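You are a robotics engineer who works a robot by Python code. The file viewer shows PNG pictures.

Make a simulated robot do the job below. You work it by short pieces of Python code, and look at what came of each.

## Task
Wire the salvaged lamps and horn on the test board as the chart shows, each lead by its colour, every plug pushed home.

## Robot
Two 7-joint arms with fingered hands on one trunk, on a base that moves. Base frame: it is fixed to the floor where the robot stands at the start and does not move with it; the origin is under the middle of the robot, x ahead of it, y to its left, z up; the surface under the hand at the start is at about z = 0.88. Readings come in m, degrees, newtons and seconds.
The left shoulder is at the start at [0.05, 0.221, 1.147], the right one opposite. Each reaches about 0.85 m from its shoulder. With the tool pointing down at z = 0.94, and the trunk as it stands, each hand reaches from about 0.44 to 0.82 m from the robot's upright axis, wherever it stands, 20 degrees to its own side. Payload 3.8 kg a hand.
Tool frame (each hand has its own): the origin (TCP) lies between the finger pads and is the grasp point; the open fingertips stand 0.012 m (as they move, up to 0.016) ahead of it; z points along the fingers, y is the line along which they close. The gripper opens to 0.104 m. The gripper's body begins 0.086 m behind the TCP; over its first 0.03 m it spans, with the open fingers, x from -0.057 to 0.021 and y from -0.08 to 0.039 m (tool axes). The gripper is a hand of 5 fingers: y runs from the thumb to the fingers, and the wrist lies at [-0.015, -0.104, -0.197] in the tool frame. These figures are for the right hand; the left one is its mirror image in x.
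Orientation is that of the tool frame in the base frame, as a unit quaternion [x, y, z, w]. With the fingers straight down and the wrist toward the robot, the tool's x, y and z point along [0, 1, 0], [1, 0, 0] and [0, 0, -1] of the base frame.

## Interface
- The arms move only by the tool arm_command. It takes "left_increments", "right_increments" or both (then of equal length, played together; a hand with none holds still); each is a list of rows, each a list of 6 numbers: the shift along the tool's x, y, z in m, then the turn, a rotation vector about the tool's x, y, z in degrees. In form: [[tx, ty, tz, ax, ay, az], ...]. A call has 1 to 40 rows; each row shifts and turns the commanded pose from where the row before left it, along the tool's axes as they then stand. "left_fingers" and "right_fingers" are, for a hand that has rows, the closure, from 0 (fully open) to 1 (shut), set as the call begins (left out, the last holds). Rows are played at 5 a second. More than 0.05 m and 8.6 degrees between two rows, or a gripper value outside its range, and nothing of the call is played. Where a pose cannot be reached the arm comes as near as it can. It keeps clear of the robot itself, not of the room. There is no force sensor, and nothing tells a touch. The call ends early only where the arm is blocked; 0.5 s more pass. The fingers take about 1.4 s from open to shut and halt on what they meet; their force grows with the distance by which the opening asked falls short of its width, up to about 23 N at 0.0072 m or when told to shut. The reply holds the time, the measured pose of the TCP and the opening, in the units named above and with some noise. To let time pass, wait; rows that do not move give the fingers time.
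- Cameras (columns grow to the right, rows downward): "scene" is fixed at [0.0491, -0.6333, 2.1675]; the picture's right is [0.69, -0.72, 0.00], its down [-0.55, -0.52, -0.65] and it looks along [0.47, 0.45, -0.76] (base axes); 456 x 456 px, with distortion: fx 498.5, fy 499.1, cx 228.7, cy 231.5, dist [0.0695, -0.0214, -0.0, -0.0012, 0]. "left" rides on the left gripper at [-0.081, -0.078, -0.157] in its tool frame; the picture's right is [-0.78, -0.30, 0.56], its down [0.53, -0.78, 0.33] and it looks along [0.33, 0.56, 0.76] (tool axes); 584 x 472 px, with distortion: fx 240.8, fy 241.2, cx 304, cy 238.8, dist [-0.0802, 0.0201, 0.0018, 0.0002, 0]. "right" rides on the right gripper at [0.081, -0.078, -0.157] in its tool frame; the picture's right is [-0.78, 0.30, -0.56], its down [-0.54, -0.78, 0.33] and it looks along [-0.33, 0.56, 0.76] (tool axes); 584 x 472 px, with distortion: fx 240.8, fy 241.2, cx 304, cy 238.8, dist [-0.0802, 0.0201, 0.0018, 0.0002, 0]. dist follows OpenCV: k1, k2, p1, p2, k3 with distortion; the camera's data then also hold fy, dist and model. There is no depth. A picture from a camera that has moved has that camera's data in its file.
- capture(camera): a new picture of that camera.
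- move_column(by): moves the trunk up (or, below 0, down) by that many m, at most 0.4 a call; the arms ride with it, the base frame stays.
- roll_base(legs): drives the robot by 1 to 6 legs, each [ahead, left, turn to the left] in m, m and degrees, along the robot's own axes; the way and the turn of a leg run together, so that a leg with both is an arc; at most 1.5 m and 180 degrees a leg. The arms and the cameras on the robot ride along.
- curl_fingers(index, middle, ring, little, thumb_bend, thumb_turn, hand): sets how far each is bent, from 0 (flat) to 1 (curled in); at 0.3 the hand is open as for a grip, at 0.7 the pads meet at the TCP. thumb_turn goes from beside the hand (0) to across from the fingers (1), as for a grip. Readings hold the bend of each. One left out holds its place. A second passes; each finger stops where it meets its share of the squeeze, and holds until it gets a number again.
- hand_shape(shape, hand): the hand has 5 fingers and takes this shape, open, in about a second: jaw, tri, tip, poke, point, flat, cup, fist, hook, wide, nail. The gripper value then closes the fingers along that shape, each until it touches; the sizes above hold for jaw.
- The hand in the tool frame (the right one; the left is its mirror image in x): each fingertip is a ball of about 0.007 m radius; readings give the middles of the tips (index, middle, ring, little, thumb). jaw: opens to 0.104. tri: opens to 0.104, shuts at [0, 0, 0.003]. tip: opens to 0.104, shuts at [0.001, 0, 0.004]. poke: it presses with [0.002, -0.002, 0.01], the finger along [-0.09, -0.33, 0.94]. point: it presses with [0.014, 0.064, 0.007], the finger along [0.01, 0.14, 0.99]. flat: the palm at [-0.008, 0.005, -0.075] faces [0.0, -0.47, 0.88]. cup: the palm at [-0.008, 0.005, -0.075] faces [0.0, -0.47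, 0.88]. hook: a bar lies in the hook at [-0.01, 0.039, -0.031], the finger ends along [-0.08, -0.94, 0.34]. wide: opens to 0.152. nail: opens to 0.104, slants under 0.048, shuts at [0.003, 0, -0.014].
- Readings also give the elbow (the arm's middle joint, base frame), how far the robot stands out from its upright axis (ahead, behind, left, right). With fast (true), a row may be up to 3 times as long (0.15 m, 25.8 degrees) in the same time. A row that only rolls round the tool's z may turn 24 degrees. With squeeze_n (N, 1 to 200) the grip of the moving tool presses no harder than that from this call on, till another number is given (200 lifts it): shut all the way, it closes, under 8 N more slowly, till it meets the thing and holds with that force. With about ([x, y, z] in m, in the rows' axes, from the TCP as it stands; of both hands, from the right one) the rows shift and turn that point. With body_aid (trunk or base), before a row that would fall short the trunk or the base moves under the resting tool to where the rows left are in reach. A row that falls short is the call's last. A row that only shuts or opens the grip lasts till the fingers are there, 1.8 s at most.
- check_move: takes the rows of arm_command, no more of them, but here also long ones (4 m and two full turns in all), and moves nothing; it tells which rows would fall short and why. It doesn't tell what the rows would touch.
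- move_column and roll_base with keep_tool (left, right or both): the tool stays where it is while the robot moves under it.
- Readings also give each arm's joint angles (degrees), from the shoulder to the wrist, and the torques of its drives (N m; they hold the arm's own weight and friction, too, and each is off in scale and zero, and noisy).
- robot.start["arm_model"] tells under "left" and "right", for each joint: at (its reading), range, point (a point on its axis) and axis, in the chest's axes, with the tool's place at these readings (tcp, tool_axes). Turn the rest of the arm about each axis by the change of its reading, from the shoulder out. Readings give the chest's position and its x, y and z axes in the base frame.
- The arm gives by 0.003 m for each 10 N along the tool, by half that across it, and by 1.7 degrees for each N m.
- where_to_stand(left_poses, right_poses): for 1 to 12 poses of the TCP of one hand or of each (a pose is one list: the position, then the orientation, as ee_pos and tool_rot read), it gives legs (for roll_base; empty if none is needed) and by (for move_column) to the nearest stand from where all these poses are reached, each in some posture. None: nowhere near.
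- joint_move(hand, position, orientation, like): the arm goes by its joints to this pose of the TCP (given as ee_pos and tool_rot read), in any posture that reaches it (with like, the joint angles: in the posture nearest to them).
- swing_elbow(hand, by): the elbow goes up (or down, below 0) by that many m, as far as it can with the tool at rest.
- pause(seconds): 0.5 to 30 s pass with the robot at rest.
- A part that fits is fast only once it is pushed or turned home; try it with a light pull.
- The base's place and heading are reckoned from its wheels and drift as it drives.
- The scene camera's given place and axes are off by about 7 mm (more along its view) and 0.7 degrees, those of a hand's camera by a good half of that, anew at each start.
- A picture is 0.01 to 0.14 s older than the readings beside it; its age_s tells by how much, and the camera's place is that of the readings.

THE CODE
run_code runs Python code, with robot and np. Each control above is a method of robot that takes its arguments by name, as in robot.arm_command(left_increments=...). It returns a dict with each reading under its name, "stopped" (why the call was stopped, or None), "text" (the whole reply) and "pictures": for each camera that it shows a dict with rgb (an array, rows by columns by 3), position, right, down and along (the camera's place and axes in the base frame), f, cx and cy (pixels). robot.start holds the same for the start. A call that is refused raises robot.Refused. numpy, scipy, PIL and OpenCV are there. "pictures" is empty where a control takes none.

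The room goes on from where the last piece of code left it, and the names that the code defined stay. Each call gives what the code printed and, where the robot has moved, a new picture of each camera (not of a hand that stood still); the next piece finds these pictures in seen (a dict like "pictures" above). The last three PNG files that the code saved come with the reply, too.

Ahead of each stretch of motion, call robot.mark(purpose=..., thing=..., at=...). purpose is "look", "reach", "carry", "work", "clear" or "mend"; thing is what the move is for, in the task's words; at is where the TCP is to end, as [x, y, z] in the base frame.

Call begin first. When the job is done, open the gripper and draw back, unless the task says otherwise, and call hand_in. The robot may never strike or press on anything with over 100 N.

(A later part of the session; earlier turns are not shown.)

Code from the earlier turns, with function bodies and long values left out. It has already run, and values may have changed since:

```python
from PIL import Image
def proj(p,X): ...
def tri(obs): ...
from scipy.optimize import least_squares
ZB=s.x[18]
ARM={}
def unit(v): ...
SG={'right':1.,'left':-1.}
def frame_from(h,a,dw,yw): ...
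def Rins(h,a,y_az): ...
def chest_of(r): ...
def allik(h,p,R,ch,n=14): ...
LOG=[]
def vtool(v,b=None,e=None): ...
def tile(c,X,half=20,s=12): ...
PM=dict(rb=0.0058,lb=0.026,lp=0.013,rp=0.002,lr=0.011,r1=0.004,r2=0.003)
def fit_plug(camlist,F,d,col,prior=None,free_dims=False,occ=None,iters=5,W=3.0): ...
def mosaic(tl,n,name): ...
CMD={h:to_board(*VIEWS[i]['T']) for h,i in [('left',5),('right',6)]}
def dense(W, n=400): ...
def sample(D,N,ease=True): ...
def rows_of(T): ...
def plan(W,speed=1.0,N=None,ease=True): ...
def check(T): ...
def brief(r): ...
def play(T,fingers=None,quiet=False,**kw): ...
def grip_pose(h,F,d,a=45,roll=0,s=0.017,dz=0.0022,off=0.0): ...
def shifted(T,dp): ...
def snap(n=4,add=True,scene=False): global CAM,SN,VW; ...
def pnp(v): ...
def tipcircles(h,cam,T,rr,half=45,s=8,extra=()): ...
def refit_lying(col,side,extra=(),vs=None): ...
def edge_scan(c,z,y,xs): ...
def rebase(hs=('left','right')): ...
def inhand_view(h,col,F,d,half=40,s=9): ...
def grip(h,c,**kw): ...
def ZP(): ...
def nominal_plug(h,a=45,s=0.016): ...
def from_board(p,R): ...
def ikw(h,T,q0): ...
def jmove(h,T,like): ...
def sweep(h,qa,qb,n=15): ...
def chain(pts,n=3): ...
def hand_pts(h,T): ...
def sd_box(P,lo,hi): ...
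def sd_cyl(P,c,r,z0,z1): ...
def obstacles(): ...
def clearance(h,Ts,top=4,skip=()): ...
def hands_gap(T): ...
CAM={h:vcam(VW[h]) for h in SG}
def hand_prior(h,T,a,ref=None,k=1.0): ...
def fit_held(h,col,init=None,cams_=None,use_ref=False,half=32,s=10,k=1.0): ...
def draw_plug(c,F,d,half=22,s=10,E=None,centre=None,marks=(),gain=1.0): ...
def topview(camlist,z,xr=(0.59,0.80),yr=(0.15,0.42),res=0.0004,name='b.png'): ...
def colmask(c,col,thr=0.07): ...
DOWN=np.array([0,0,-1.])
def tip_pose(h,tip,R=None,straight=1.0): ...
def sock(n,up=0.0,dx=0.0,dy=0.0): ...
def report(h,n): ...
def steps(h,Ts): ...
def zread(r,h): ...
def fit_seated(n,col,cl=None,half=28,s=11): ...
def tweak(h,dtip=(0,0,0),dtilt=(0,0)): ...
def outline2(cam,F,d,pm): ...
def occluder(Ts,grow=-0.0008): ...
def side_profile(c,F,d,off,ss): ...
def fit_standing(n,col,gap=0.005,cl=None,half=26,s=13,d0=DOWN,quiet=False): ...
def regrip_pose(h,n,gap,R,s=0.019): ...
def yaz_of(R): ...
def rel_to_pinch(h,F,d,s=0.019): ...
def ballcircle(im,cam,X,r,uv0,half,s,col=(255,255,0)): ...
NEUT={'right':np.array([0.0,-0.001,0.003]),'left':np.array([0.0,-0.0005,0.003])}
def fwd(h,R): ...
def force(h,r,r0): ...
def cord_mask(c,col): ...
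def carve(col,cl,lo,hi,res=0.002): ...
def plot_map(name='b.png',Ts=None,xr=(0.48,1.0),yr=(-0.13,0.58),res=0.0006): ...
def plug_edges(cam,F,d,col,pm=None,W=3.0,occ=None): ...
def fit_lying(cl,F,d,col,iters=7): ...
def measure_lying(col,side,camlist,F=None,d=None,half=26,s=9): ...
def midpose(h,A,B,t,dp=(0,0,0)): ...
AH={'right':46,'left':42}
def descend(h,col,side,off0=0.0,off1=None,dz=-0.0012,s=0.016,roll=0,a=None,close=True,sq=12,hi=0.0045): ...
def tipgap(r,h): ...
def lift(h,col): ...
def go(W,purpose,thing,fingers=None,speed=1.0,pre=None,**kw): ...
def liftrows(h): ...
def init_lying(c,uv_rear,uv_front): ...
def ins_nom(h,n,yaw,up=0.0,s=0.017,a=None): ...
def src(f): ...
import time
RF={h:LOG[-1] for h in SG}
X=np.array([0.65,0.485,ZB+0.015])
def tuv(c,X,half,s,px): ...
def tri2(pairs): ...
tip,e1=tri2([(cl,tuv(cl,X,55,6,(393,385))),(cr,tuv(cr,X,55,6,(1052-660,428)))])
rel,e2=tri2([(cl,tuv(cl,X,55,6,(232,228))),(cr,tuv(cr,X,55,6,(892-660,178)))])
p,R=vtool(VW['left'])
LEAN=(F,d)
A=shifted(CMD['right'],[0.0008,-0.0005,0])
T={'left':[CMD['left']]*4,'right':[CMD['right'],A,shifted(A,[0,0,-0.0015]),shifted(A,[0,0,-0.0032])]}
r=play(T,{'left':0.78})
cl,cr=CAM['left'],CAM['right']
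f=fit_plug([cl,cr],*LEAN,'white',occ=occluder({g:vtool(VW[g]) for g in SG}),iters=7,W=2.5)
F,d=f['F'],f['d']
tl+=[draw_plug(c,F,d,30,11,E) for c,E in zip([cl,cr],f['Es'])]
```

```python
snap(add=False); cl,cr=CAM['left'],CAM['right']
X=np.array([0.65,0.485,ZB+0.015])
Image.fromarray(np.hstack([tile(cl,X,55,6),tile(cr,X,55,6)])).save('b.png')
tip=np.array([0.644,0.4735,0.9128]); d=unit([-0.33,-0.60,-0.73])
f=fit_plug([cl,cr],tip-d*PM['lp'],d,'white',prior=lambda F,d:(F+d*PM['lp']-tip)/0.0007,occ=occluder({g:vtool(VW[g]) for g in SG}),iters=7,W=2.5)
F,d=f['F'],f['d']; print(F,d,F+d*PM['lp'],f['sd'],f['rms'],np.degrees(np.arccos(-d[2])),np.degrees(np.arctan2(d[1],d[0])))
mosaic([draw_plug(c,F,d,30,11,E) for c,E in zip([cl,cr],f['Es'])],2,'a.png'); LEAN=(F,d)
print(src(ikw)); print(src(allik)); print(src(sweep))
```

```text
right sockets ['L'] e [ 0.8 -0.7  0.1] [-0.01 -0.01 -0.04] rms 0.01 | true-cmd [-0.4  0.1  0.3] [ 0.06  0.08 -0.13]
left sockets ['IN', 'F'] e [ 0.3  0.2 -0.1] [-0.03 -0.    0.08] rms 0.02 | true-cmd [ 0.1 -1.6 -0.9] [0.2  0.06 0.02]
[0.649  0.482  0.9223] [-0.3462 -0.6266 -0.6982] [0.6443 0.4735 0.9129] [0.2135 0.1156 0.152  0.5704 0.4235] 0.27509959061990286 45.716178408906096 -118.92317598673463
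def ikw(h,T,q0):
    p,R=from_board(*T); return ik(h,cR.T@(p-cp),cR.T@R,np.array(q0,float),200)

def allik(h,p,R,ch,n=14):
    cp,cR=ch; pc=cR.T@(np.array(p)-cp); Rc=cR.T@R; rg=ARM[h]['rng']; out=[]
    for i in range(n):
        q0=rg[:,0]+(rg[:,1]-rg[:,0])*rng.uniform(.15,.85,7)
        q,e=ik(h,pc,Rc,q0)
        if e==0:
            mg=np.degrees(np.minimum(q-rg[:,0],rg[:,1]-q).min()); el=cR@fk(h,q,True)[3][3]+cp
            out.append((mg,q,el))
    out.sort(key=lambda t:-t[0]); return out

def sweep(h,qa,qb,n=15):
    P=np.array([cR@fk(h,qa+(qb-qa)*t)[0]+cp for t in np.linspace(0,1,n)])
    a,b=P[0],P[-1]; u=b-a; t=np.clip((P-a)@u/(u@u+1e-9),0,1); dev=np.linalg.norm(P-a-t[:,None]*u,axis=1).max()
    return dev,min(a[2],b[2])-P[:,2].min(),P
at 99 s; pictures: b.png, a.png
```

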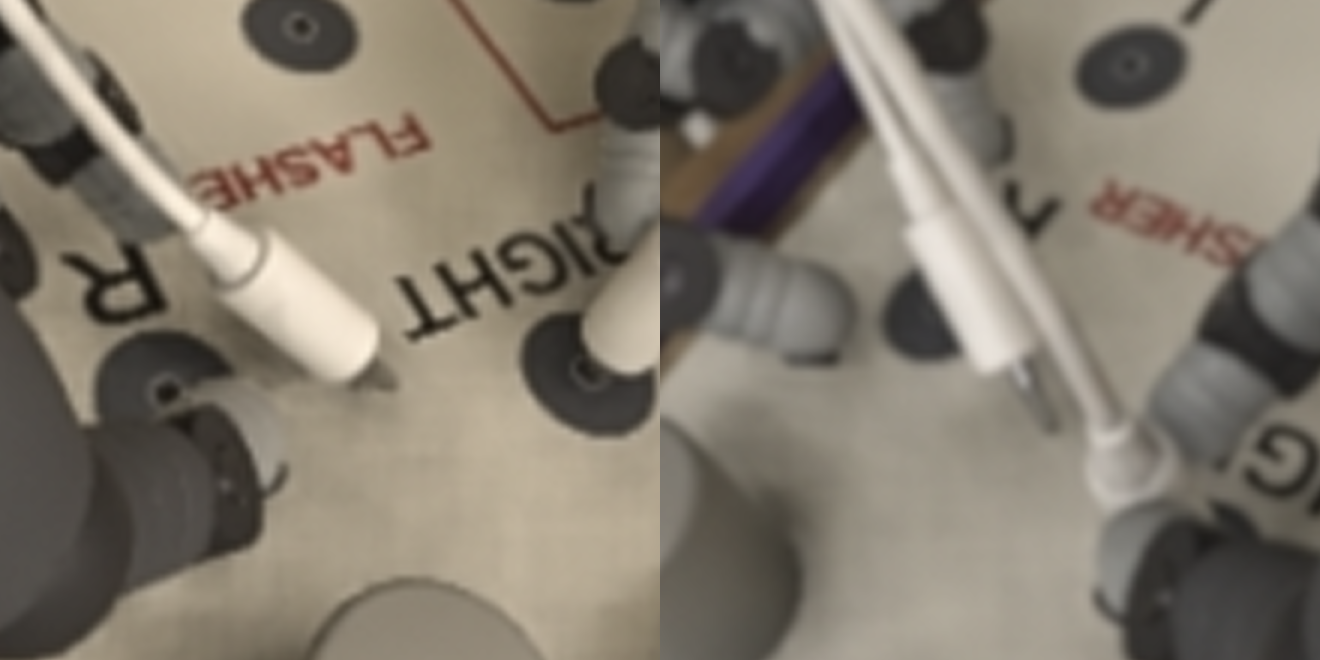

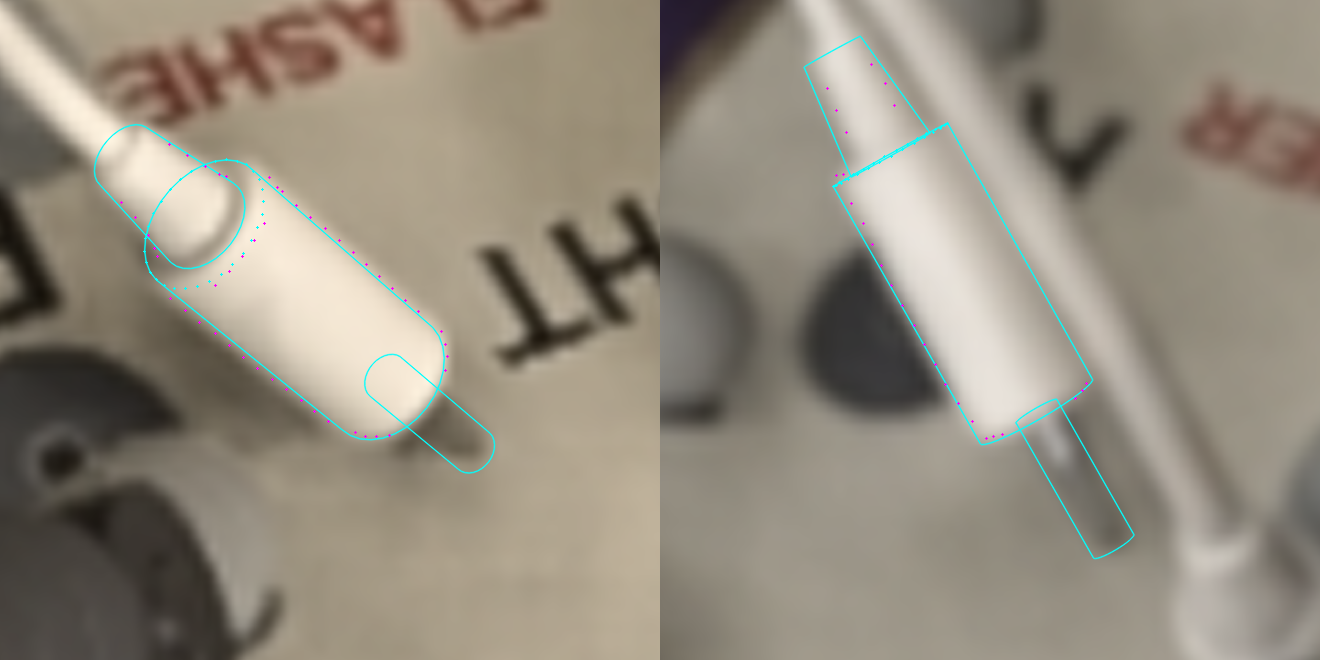

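```python
F,d=LEAN; az=np.degrees(np.arctan2(d[1],d[0]))+90; yw=np.array([np.cos(np.radians(az)),np.sin(np.radians(az)),0]); print(az)
rr=LOG[-1]; cp,cR=chest_of(rr); q0=np.radians(rr['left_joint angles'])
for a in [15,22,30,36]:
    R=frame_from('left',a,d,yw); G=(F-d*0.017-R@NEUT['left'],R)
    Ri=Rins('left',a,az); I=(sock('R',0.035)-Ri@NEUT['left'],Ri)
    q,e=ikw('left',G,q0); q2,e2=ikw('left',I,q)
    print(a,'grip',clearance('left',G,3),np.degrees(q).round(),e,'| ins',clearance('left',I,2),np.degrees(q2).round(),e2,hands_gap({'left':[G,I],'right':[CMD['right']]*2}))
    T=plan({'left':[G,I]}); print(robot.check_move(left_increments=rows_of(T['left']))['text'].split('\n')[0])
print(np.degrees(ARM['left']['rng']).round())
```

```text
-28.923175986734634
15 grip [(-1, 'board', 'little'), (19, 'tray', 'little'), (29, 'can', 'thumb')] [ 87.  79. -75.  93. 152. -66. -11.] 0.0 | ins [(27, 'board', 'index'), (30, 'can', 'thumb')] [101.  82. -73. 113. 107. -65.   6.] 0.0 (0.036, 0, 'index', 'index')
every row is in reach
22 grip [(-9, 'board', 'little'), (12, 'tray', 'little'), (29, 'can', 'thumb')] [ 86.  77. -78.  90. 159. -67. -13.] 0.0 | ins [(27, 'board', 'index'), (31, 'can', 'thumb')] [102.  83. -75. 110. 114. -64.   3.] 0.0 (0.036, 0, 'index', 'index')
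every row is in reach
30 grip [(-16, 'board', 'little'), (4, 'tray', 'little'), (30, 'can', 'thumb')] [ 75.  75. -68.  87. 164. -70. -12.] 0.0 | ins [(27, 'board', 'index'), (31, 'can', 'thumb')] [ 91.  82. -66. 105. 121. -65.   0.] 0.0 (0.036, 0, 'index', 'index')
every row is in reach
36 grip [(-22, 'board', 'little'), (-2, 'tray', 'palm'), (30, 'can', 'thumb')] [ 62.  73. -55.  85. 164. -72. -10.] 0.0 | ins [(27, 'board', 'index'), (31, 'can', 'thumb')] [ 79.  80. -54. 102. 125. -67.  -1.] 0.0 (0.036, 0, 'index', 'index')
every row is in reach
[[ -66.  170.]
 [ -23.  147.]
 [-147.  147.]
 [   2.  144.]
 [-164.  164.]
 [-115.  115.]
 [-172.  172.]]
at 99 s; pictures: scene
```

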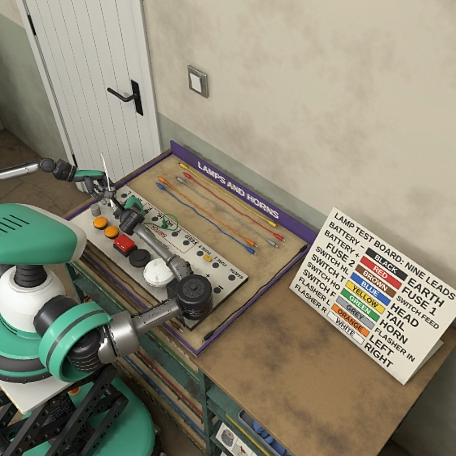

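```python
rebase(['left']); AH['left']=10
R=frame_from('left',10,d,yw); G=(F-d*0.018-R@NEUT['left'],R)
M=midpose('left',CMD['left'],G,0.6,dp=(0.002,0.003,0.002))
T=plan({'left':[M,G]},N=6)
T['right']=sample(dense([CMD['right'],shifted(CMD['right'],[0,0,-0.0058])]),6)
print(clearance('left',T['left'],3),hands_gap(T)); r=check(T)
# distance of the open tips from the plug axis along the way
tp=np.array(LOG[-1]['left_fingertips'])[[0,4]]
for p,Rr in T['left']:
    Q=p+tp@Rr.T-F; print((np.linalg.norm(Q-np.outer(Q@d,d),axis=1)*1e3).round(1),end=' ')
robot.mark(purpose='mend',thing='white lead: take the loose left plug anew',at=[float(x) for x in from_board(*G)[0]])
r=play(T); print('force R',force('right',r,RF['right'])); snap()
cl,cr=CAM['left'],CAM['right']
tl=fit_standing('RIGHT','white',0.007,half=30,s=11)
f=fit_plug([cl,cr],*LEAN,'white',prior=lambda F,d:(F+d*PM['lp']-tip)/0.001,occ=occluder({g:vtool(VW[g]) for g in SG}),iters=7,W=2.5)
F,d=f['F'],f['d']; print(F,d,F+d*PM['lp'],f['sd'],f['rms'],np.degrees(np.arccos(-d[2])))
rel_to_pinch('left',F,d,0.018)
tl+=[draw_plug(c,F,d,30,11,E) for c,E in zip([cl,cr],f['Es'])]
mosaic(tl,2,'a.png')
```

```text
[(5, 'board', 'little', 6), (24, 'can', 'thumb', 0), (25, 'tray', 'little', 6)] (0.036, 6, 'index', 'index')
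every row is in reach
left fingertips at the last pose, as now bent (base frame): [[0.67, 0.481, 0.934], [0.674, 0.533, 0.956], [0.679, 0.548, 0.947], [0.684, 0.559, 0.942], [0.637, 0.5, 0.935]]
right fingertips at the last pose, as now bent (base frame): [[0.646, 0.437, 0.94], [0.647, 0.386, 0.972], [0.649, 0.37, 0.965], [0.65, 0.358, 0.961], [0.626, 0.431, 0.939]]
[16.8 24.4] [16.9 24.1] [17.  23.1] [17.  21.8] [17.4 20.5] [18.  19.4] [18.3 19.1] t 101.1 stopped None chest [0.2048, 0.2458, 1.0666]
right pos [0.6382 0.4333 0.9411] err mm [ 0.3 -0.7  0.8] deg 0.16 open 0.0056 q [106, 25, -90, 110, -122, 41, -76] elbow [0.52, -0.07, 1.06] tips [0.0008, 0.011, 0.0045] [0.0003, -0.0069, 0.0021]
left pos [0.6561 0.4967 0.9362] err mm [-0.7  1.5 -0.4] deg 0.61 open 0.0235 q [91, 79, -78, 94, 148, -65, -10] elbow [0.32, 0.75, 1.04] tips [0.0, 0.0178, 0.0043] [-0.0002, -0.0196, 0.0031]
force R (array([-0.4,  0.5, -0.1]), array([ 0.4, -0.3,  0. , -0.1,  0.1,  0.2, -0. ]))
right sockets [] e [0. 0. 0.] [0. 0. 0.] rms None | true-cmd [-0.6 -0.4  0.5] [-0.02  0.07  0.02]
left sockets ['F', 'HL', 'EARTH'] e [ 0.5 -0.8  0.8] [ 0.18 -0.02 -0.14] rms 0.02 | true-cmd [-0.3  0.4  0.6] [-0.1  -0.04 -0.57]
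RIGHT white face - socket mm [-0.5  5.6 12.8] tilt [ 2.3 -7.8] [40, 32] [0.1  0.23 0.22 0.58 0.36] 0.63
[0.6492 0.4794 0.9276] [-0.3694 -0.7505 -0.548 ] [0.6442 0.4693 0.9202] [0.2113 0.2289 0.2953 0.7153 1.8218] 0.8995376589748463 56.772343255277605
   plug rel. to pads mm: along -0.9 y 1.3 outward 1.6
at 102 s; pictures: scene, right, left, a.png
```

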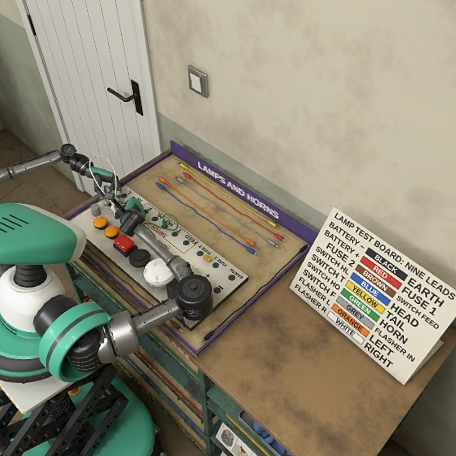

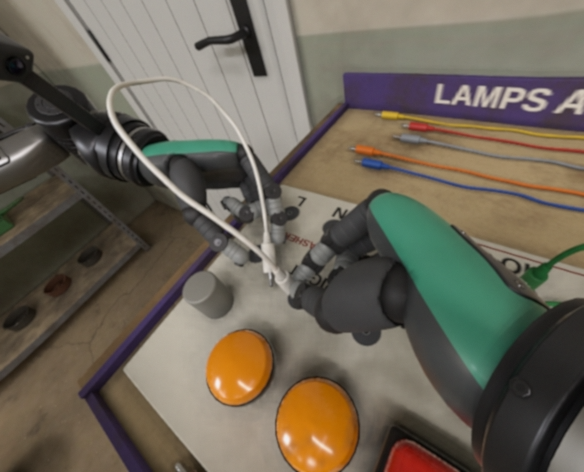

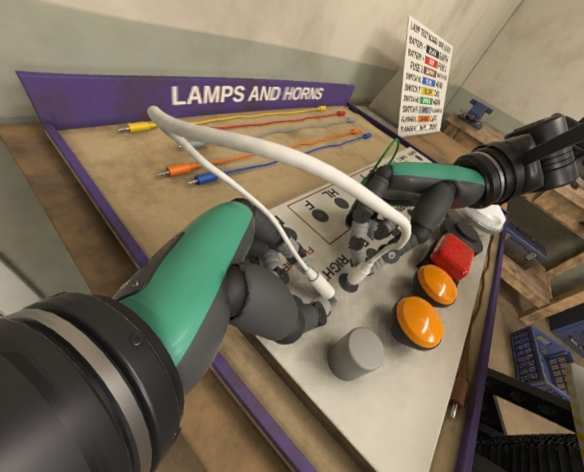

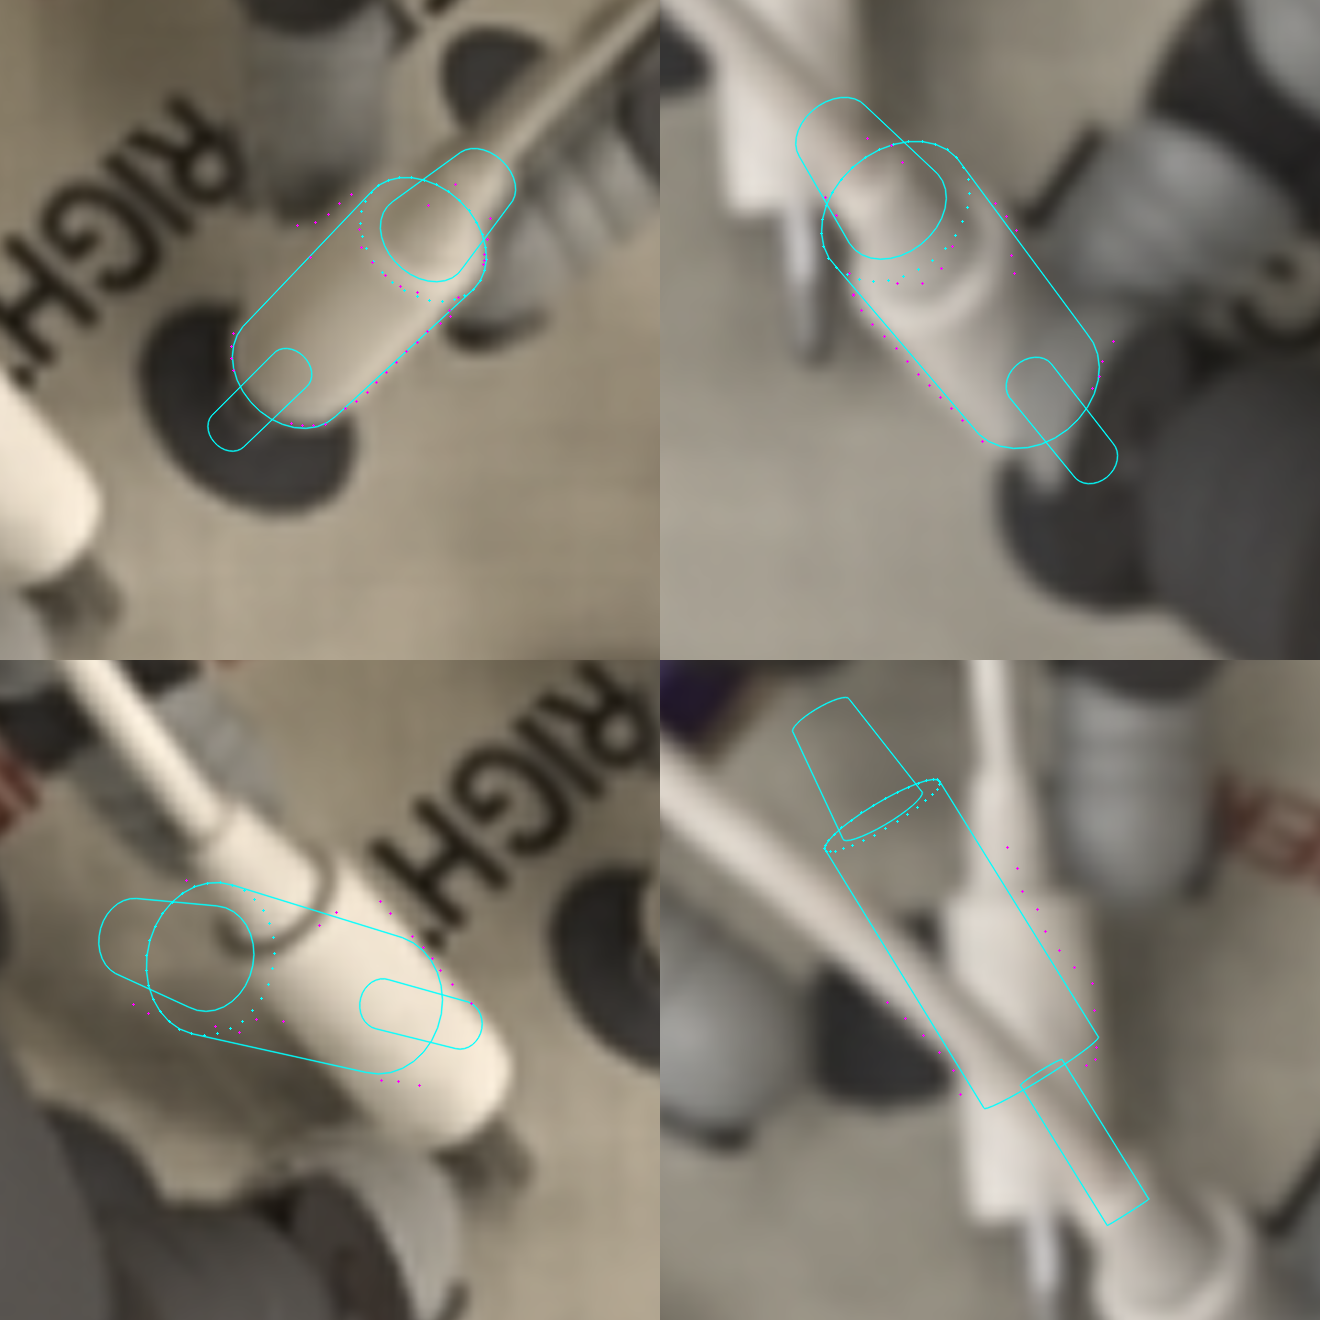

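```python
time.sleep(0.5); snap(add=False,scene=True); cl,cr=CAM['left'],CAM['right']
X=np.array([0.64,0.465,ZB+0.015])
Image.fromarray(np.hstack([tile(cl,X,66,5),tile(cr,X,66,5)])).save('a.png')
Image.fromarray(np.hstack([CAM['left']['rgb'],CAM['right']['rgb']])).save('b.png')
Image.fromarray(tile(CAM['scene'],X,60,7)).save('c.png')
```

```text
right sockets [] e [0. 0. 0.] [0. 0. 0.] rms None | true-cmd [-0.6 -0.4  0.5] [-0.02  0.07  0.02]
left sockets ['F', 'HL', 'EARTH'] e [ 0.5 -0.8  0.7] [ 0.19 -0.02 -0.13] rms 0.02 | true-cmd [-0.2  0.4  0.6] [-0.08 -0.04 -0.53]
at 102 s; pictures: a.png, b.png, c.png
```

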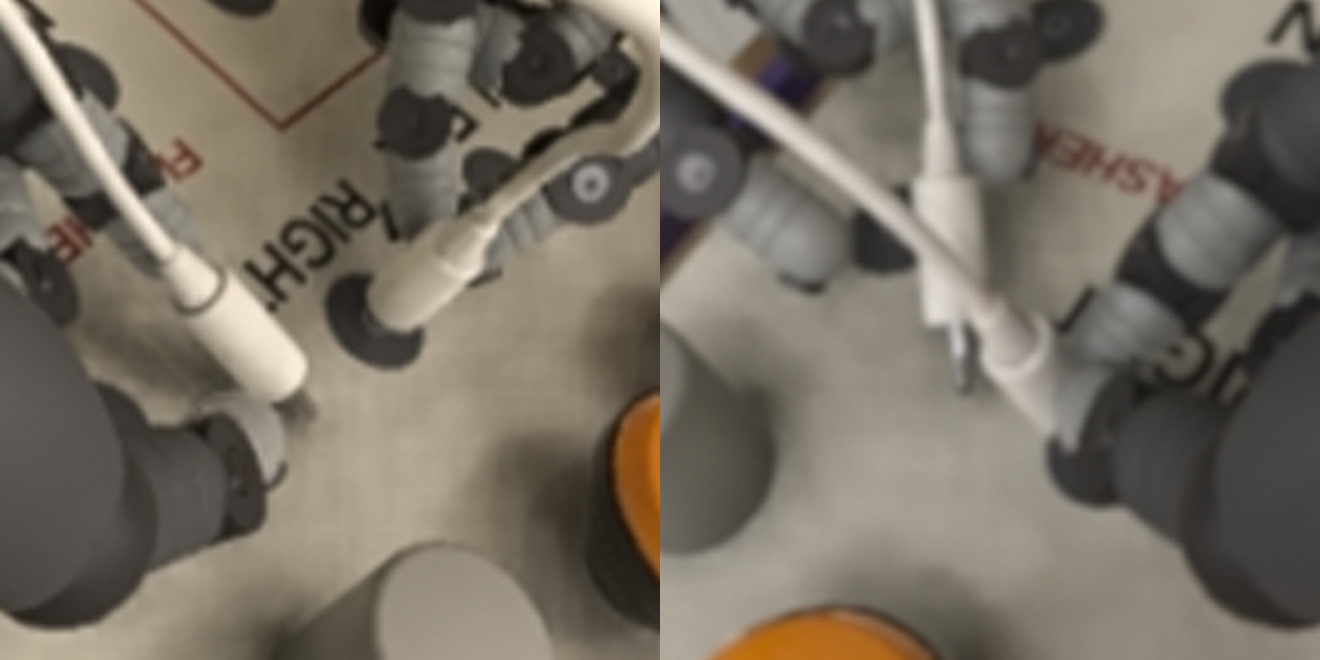

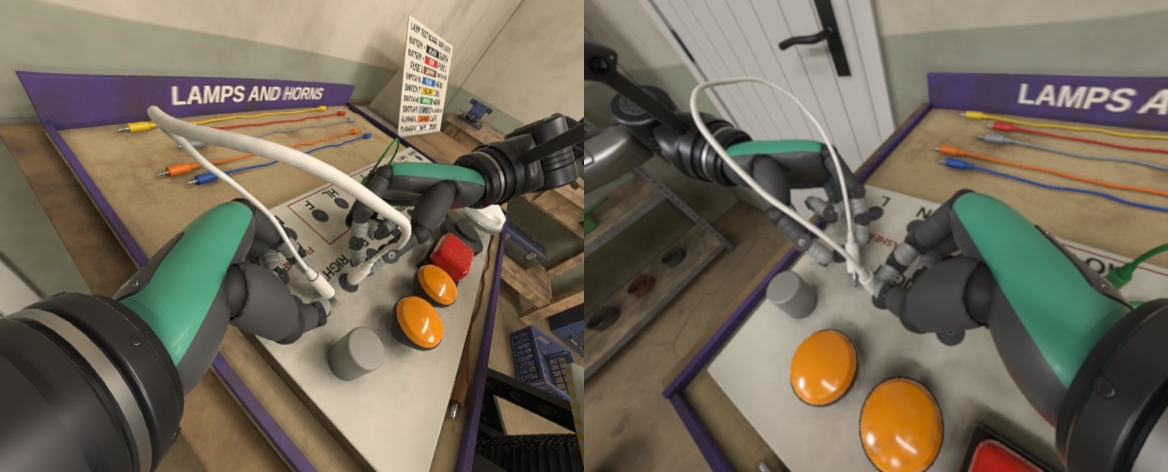

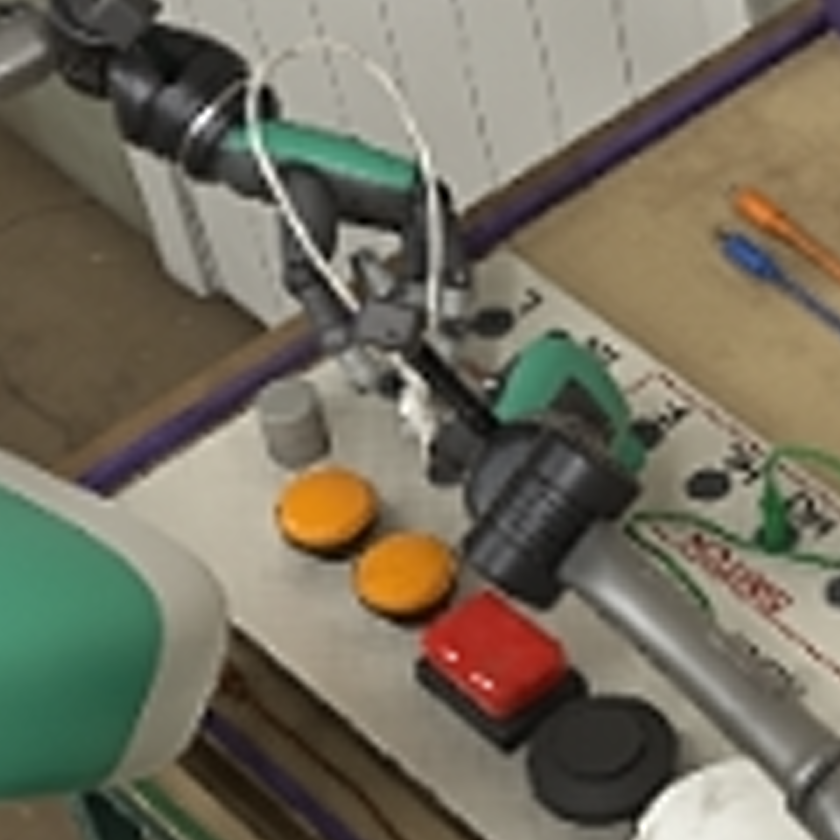

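```python
def tt(pl,pr,half=66,s=5): return tri2([(cl,tuv(cl,X,half,s,pl)),(cr,tuv(cr,X,half,s,(pr[0]-half*2*s,pr[1])))])
tip,e1=tt((305,410),(962,388)); rel,e2=tt((172,258),(938,125)); print(tip,e1,rel,e2,np.linalg.norm(tip-rel))
occ=occluder({g:vtool(VW[g]) for g in SG})
d=unit(tip-rel); f=fit_plug([cl,cr],tip-d*PM['lp'],d,'white',prior=lambda F,d:np.r_[(F+d*PM['lp']-tip)/0.0007,(F-d*0.0352-rel)/0.001],occ=occ,iters=7,W=2.0)
F,d=f['F'],f['d']; LEAN=(F,d); print('left',F,d,F+d*PM['lp'],f['sd'],f['rms'],np.degrees(np.arccos(-d[2])),np.degrees(np.arctan2(d[1],d[0]))); rel_to_pinch('left',F,d,0.018)
tl=[draw_plug(c,F,d,30,11,E) for c,E in zip([cl,cr],f['Es'])]
rel2,e3=tt((490,218),(985,305)); print(rel2,e3,np.linalg.norm(rel2-sock('RIGHT')))
d2=unit(sock('RIGHT')-rel2); f=fit_plug([cl,cr],rel2+d2*0.0352,d2,'white',prior=lambda F,d:np.r_[(F-d*0.0352-rel2)/0.001],occ=occ,iters=7,W=2.0)
F2,d2=f['F'],f['d']; print('right',F2,d2,F2+d2*PM['lp']-sock('RIGHT'),f['sd'],f['rms'],np.degrees(np.arccos(-d2[2])),np.degrees(np.arctan2(d2[1],d2[0]))); rel_to_pinch('right',F2,d2,0.018)
tl+=[draw_plug(c,F2,d2,30,11,E) for c,E in zip([cl,cr],f['Es'])]
mosaic(tl,2,'a.png'); LEAN2=(F2,d2)
r=robot.check_move(right_increments=[[0]*6]); print(r['text'])
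```

```text
[0.6331 0.4712 0.9128] 0.5434008800002061 [0.6654 0.4904 0.942 ] 0.014509354790561702 0.04755433557204064
left [0.6413 0.4759 0.9211] [-0.6827 -0.4128 -0.6029] [0.632  0.4703 0.9129] [0.1552 0.1366 0.1615 0.4936 0.554 ] 0.44712339102781756 52.9221191323758 -148.83729595100195
   plug rel. to pads mm: along 7.4 y 3.8 outward 3.7
[0.6327 0.4491 0.9585] 0.09586622700931002 0.04717369764803591
right [0.6349 0.4442 0.9218] [ 0.0649 -0.1464 -0.9871] [ 0.0001  0.0009 -0.0036] [0.1297 0.3703 0.2219 0.853  0.3912] 0.45960090351737437 9.21439309862185 -66.09418558005392
   plug rel. to pads mm: along -2.6 y 1.0 outward 11.2
every row is in reach
right fingertips at the last pose, as now bent (base frame): [[0.643, 0.437, 0.94], [0.646, 0.388, 0.969], [0.646, 0.371, 0.963], [0.648, 0.36, 0.958], [0.633, 0.432, 0.94]]
at 102 s; pictures: scene, a.png
```

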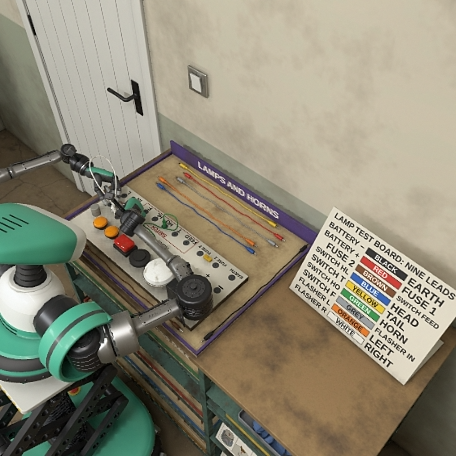

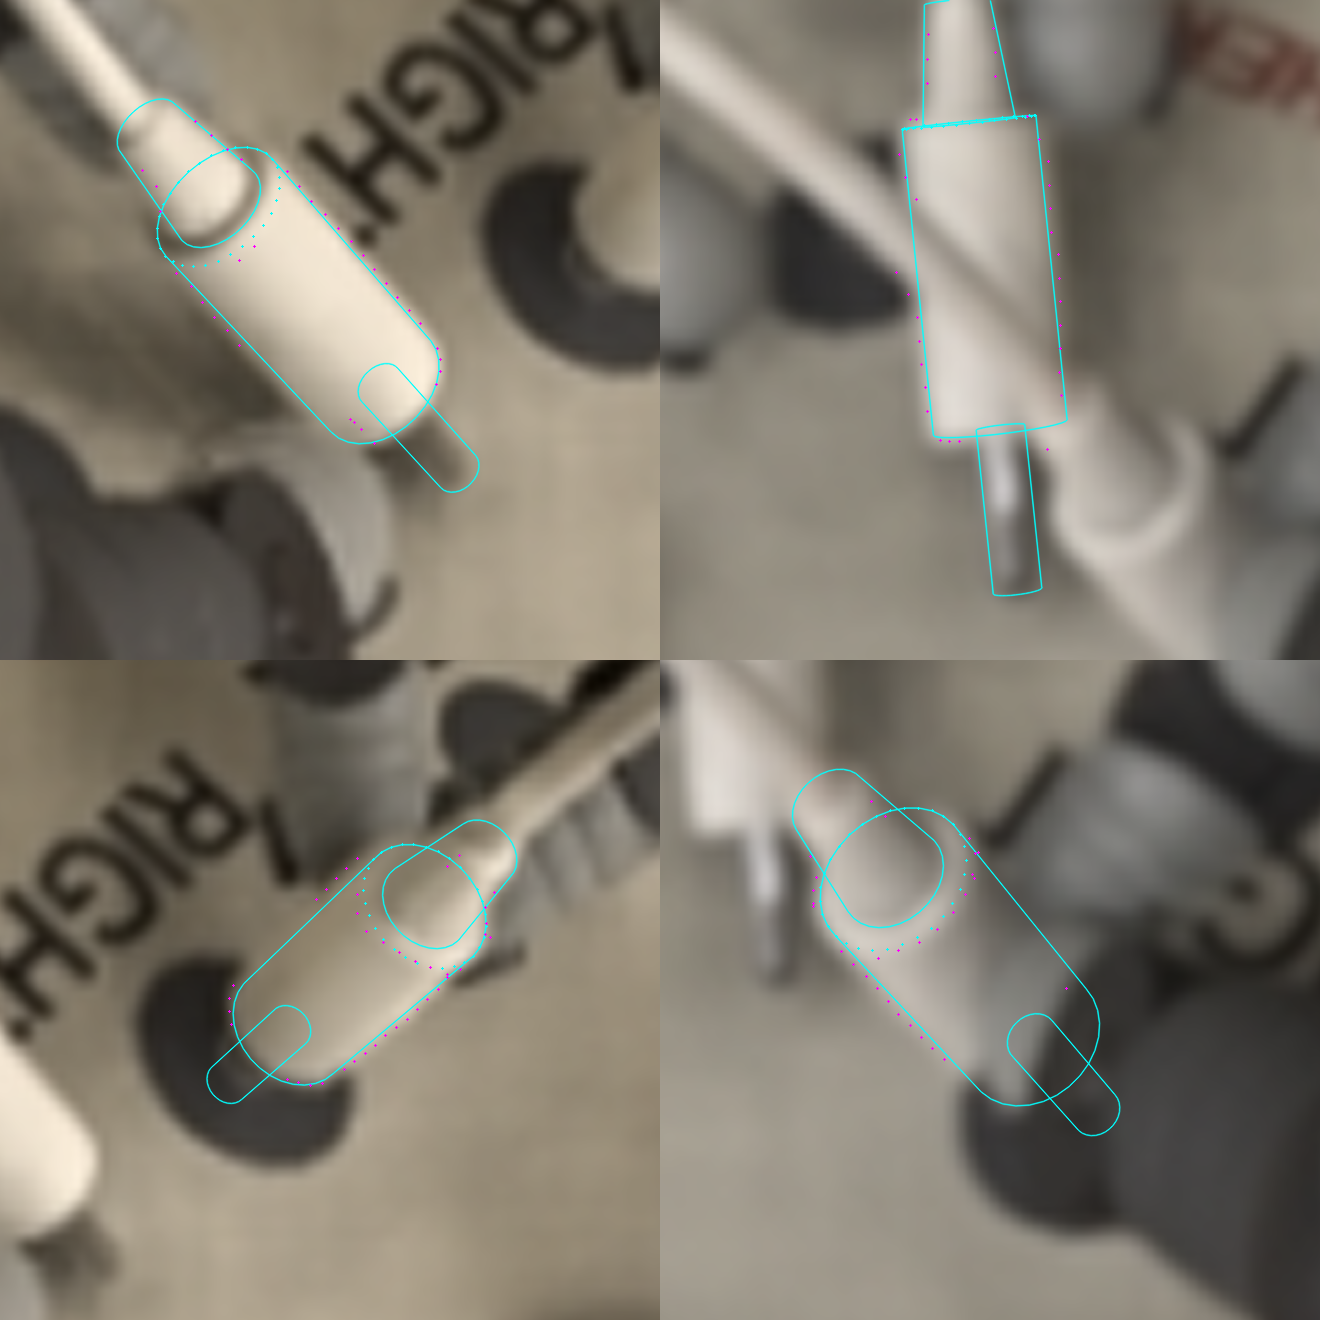

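```python
R=CMD['right'][1]; G=(F2-d2*0.0185-R@NEUT['right'],R)
print((G[0]-CMD['right'][0])*1e3)
T={'right':[CMD['right']]*3+sample(dense([CMD['right'],G]),3)[1:]}
print(clearance('right',G),hands_gap({'left':[CMD['left']],'right':[G]}))
robot.mark(purpose='reach',thing='white plug standing in RIGHT',at=[float(x) for x in from_board(*G)[0]])
r=play(T,{'right':0.8}); RF['right']=r; snap(); cl,cr=CAM['left'],CAM['right']
def refit(F,d,col,prior=None,W=2.0,half=30,s=11,cl=None):
    cl=[CAM['left'],CAM['right']] if cl is None else cl
    f=fit_plug(cl,F,d,col,prior=prior,occ=occluder({g:vtool(VW[g]) for g in SG}),iters=7,W=W); F,d=f['F'],f['d']
    print(col,'face',F.round(4),'tip',(F+d*PM['lp']).round(4),'tilt',round(np.degrees(np.arccos(-d[2])),1),'az',round(np.degrees(np.arctan2(d[1],d[0]))),f['n'],f['sd'].round(2),round(f['rms'],2))
    return F,d,[draw_plug(c,F,d,half,s,E) for c,E in zip(cl,f['Es'])]
def inhole(n,w=0.0006):
    S=sock(n)
    def pr(F,d):
        X=F+d*((ZB-0.002-F[2])/d[2]); return (X-S)[:2]/w
    return pr
F2,d2,tl=refit(F2,d2,'white',inhole('RIGHT')); rel_to_pinch('right',F2,d2,0.0185)
F,d,t2=refit(*LEAN,'white',lambda F,d:np.array([((F+d*PM['lp'])[2]-ZB-0.0008)/0.0005])); mosaic(tl+t2,2,'a.png')
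```

```text
[-2.5457 11.1013  1.7546]
[(13, 'cord green', 'palm'), (18, 'board', 'little'), (22, 'indR', 'thumb'), (32, 'indL', 'thumb')] (0.027, 0, 'index', 'index')
t 103.5 stopped None chest [0.2048, 0.246, 1.0666]
right pos [0.6356 0.4455 0.9427] err mm [0.3 0.4 0.6] deg 0.08 open 0.022 q [106, 23, -90, 109, -123, 42, -75] elbow [0.53, -0.06, 1.07] tips [-0.0002, 0.0177, 0.0039] [-0.0003, -0.0187, 0.0029]
left pos [0.6562 0.4969 0.9362] err mm [-0.6  1.7 -0.4] deg 0.51 open 0.0235 q [91, 79, -78, 94, 148, -65, -10] elbow [0.32, 0.75, 1.05] tips [0.0, 0.0178, 0.0043] [-0.0002, -0.0196, 0.0031]
right sockets [] e [0. 0. 0.] [0. 0. 0.] rms None | true-cmd [0.1 0.7 0.2] [0.06 0.08 0.01]
left sockets ['F', 'HL', 'RIGHT'] e [ 0.1 -0.9  0.9] [ 0.12  0.04 -0.02] rms 0.08 | true-cmd [-0.7  0.5  0.7] [-0.13  0.03 -0.38]
white face [0.6348 0.442  0.923 ] tip [0.6358 0.4408 0.9096] tilt 6.7 az -48 [30, 27] [0.15 0.23 0.21 0.48 0.44] 0.45
   plug rel. to pads mm: along -0.8 y -1.6 outward -3.8
white face [0.642  0.4752 0.9214] tip [0.6331 0.4694 0.913 ] tilt 51.5 az -147 [35, 36] [0.2  0.15 0.16 0.66 0.67] 0.5
at 103 s; pictures: scene, right, a.png
```

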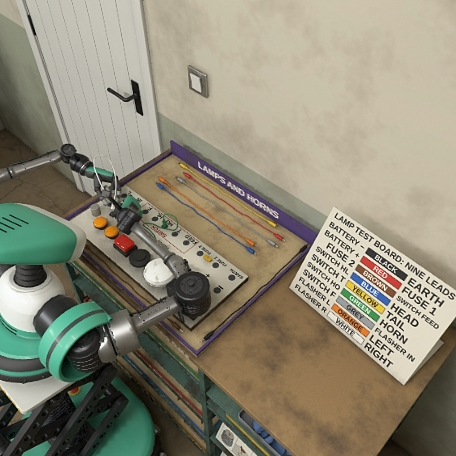

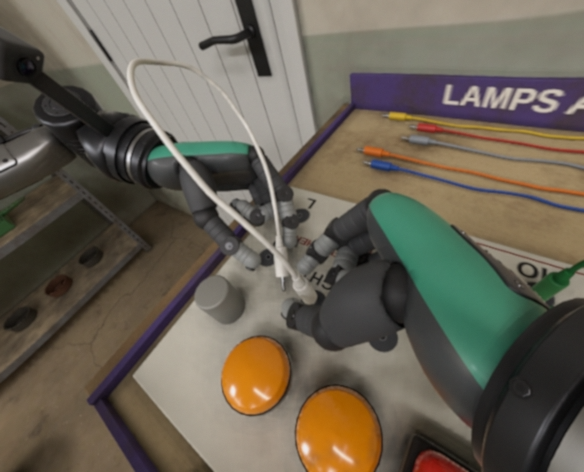

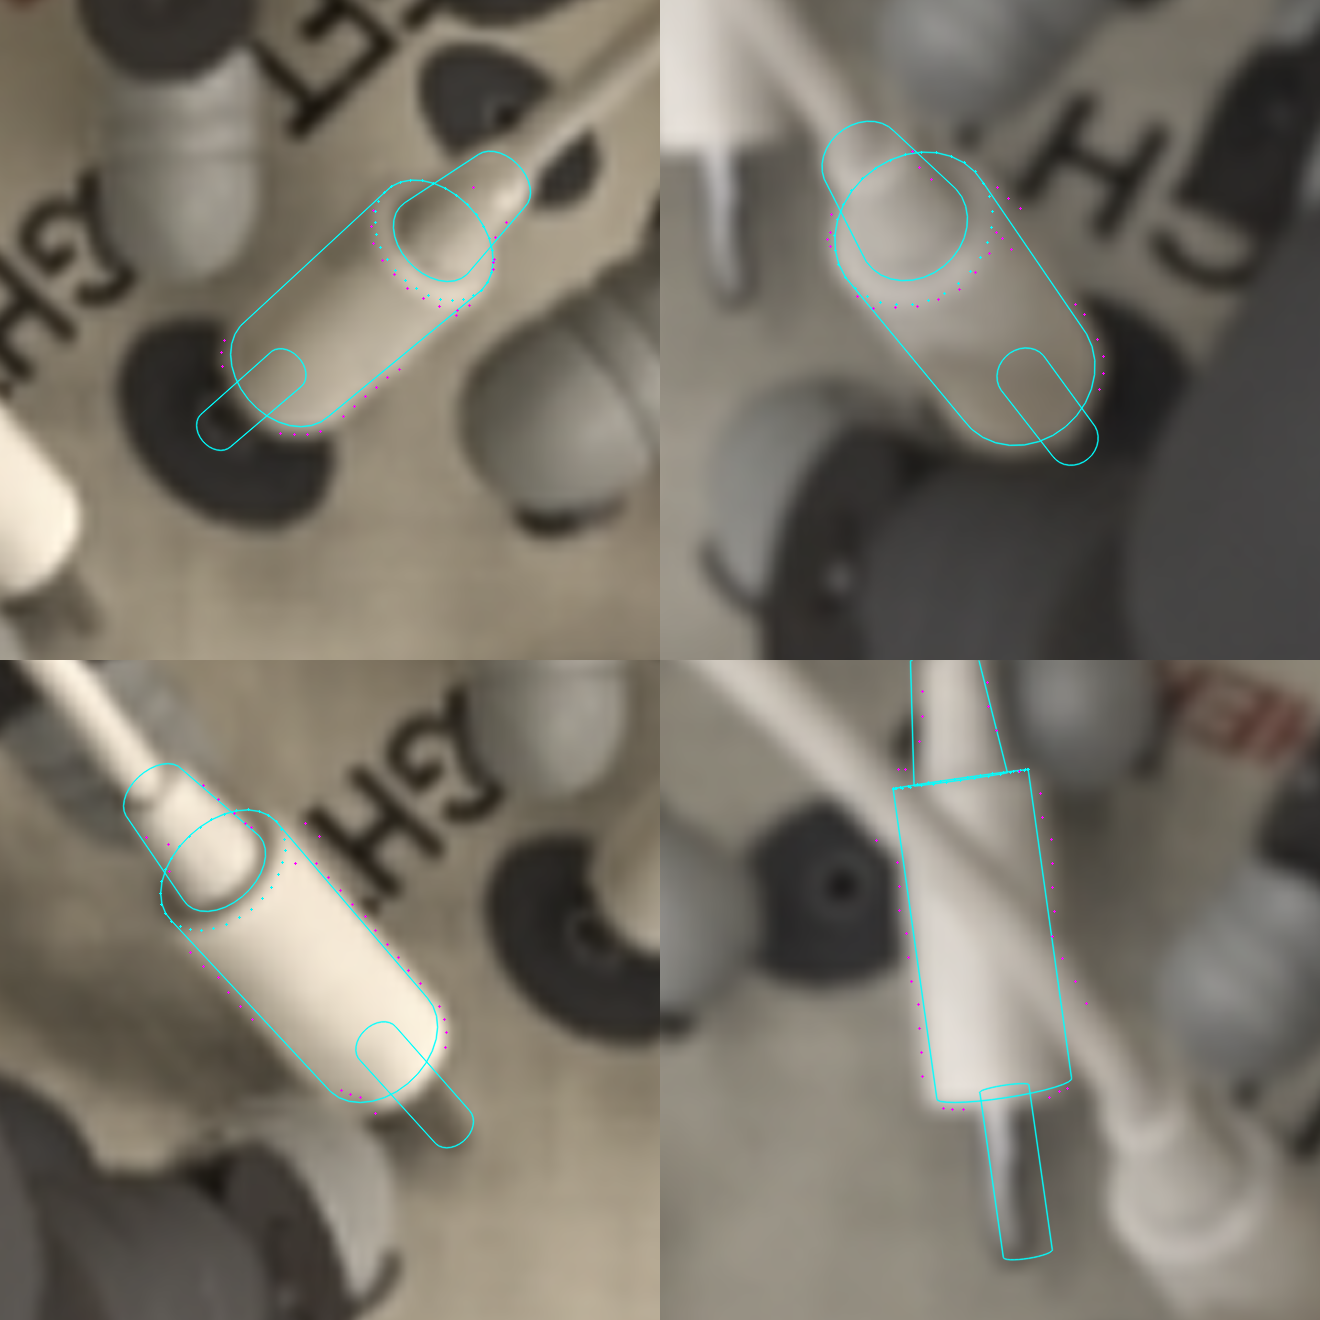

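```python
R=CMD['right'][1]; G=(F2-d2*0.0185-R@NEUT['right']+fwd('right',R)*0.0005,R)
robot.mark(purpose='work',thing='white plug home in RIGHT',at=[float(x) for x in from_board(*regrip_pose('right','RIGHT',0,R))[0]])
r=play(steps('right',[G]),quiet=True); RF['right']=r
U=regrip_pose('right','RIGHT',0.0075,R,s=0.0185); U=shifted(U,fwd('right',R)*0.0005)
r=play(steps('right',[G,G,G,midpose('right',G,U,0.5),U,shifted(U,[0,0,-0.003])]),{'right':1.0},squeeze_n=20)
print('gap',tipgap(r,'right'),'force',force('right',r,RF['right'])); snap()
F2,d2,tl=refit(sock('RIGHT',0.006),DOWN,'white',inhole('RIGHT')); rel_to_pinch('right',F2,d2,0.0185)
F,d,t2=refit(F,d,'white',lambda F,d:np.array([((F+d*PM['lp'])[2]-ZB-0.0008)/0.0005])); mosaic(tl+t2,2,'a.png')
```

```text
t 106.4 stopped None chest [0.2047, 0.2459, 1.0666]
right pos [0.6376 0.4414 0.9383] err mm [0.4 1.4 1.2] deg 0.21 open 0.0077 q [106, 24, -90, 109, -123, 42, -76] elbow [0.52, -0.06, 1.07] tips [0.0013, 0.0098, 0.0038] [0.0015, -0.0108, 0.0012]
left pos [0.6561 0.4969 0.9361] err mm [-0.7  1.7 -0.5] deg 0.51 open 0.0235 q [91, 79, -78, 94, 148, -65, -10] elbow [0.32, 0.75, 1.05] tips [0.0, 0.0178, 0.0043] [-0.0002, -0.0196, 0.0031]
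gap 20.8 force (array([-0.4, -1. , -3.3]), array([-0.3,  0.1,  0. ,  0.2, -0.1,  0. ,  0.1]))
right sockets [] e [0. 0. 0.] [0. 0. 0.] rms None | true-cmd [-0.6  0.4  1.9] [ 0.2   0.   -0.02]
left sockets ['F', 'HL', 'EARTH', 'TAIL'] e [ 0.5 -1.3  0.5] [ 0.13  0.03 -0.15] rms 0.03 | true-cmd [-0.3  0.1  0.3] [-0.12  0.01 -0.5 ]
white face [0.6362 0.4411 0.9185] tip [0.6362 0.4413 0.905 ] tilt 0.7 az 106 [34, 26] [0.15 0.23 0.2  0.53 0.47] 0.4
   plug rel. to pads mm: along -0.1 y 0.9 outward -1.6
white face [0.6415 0.475  0.921 ] tip [0.6325 0.4691 0.9128] tilt 52.9 az -147 [34, 33] [0.14 0.13 0.15 0.51 0.57] 0.29
at 107 s; pictures: scene, right, a.png
```

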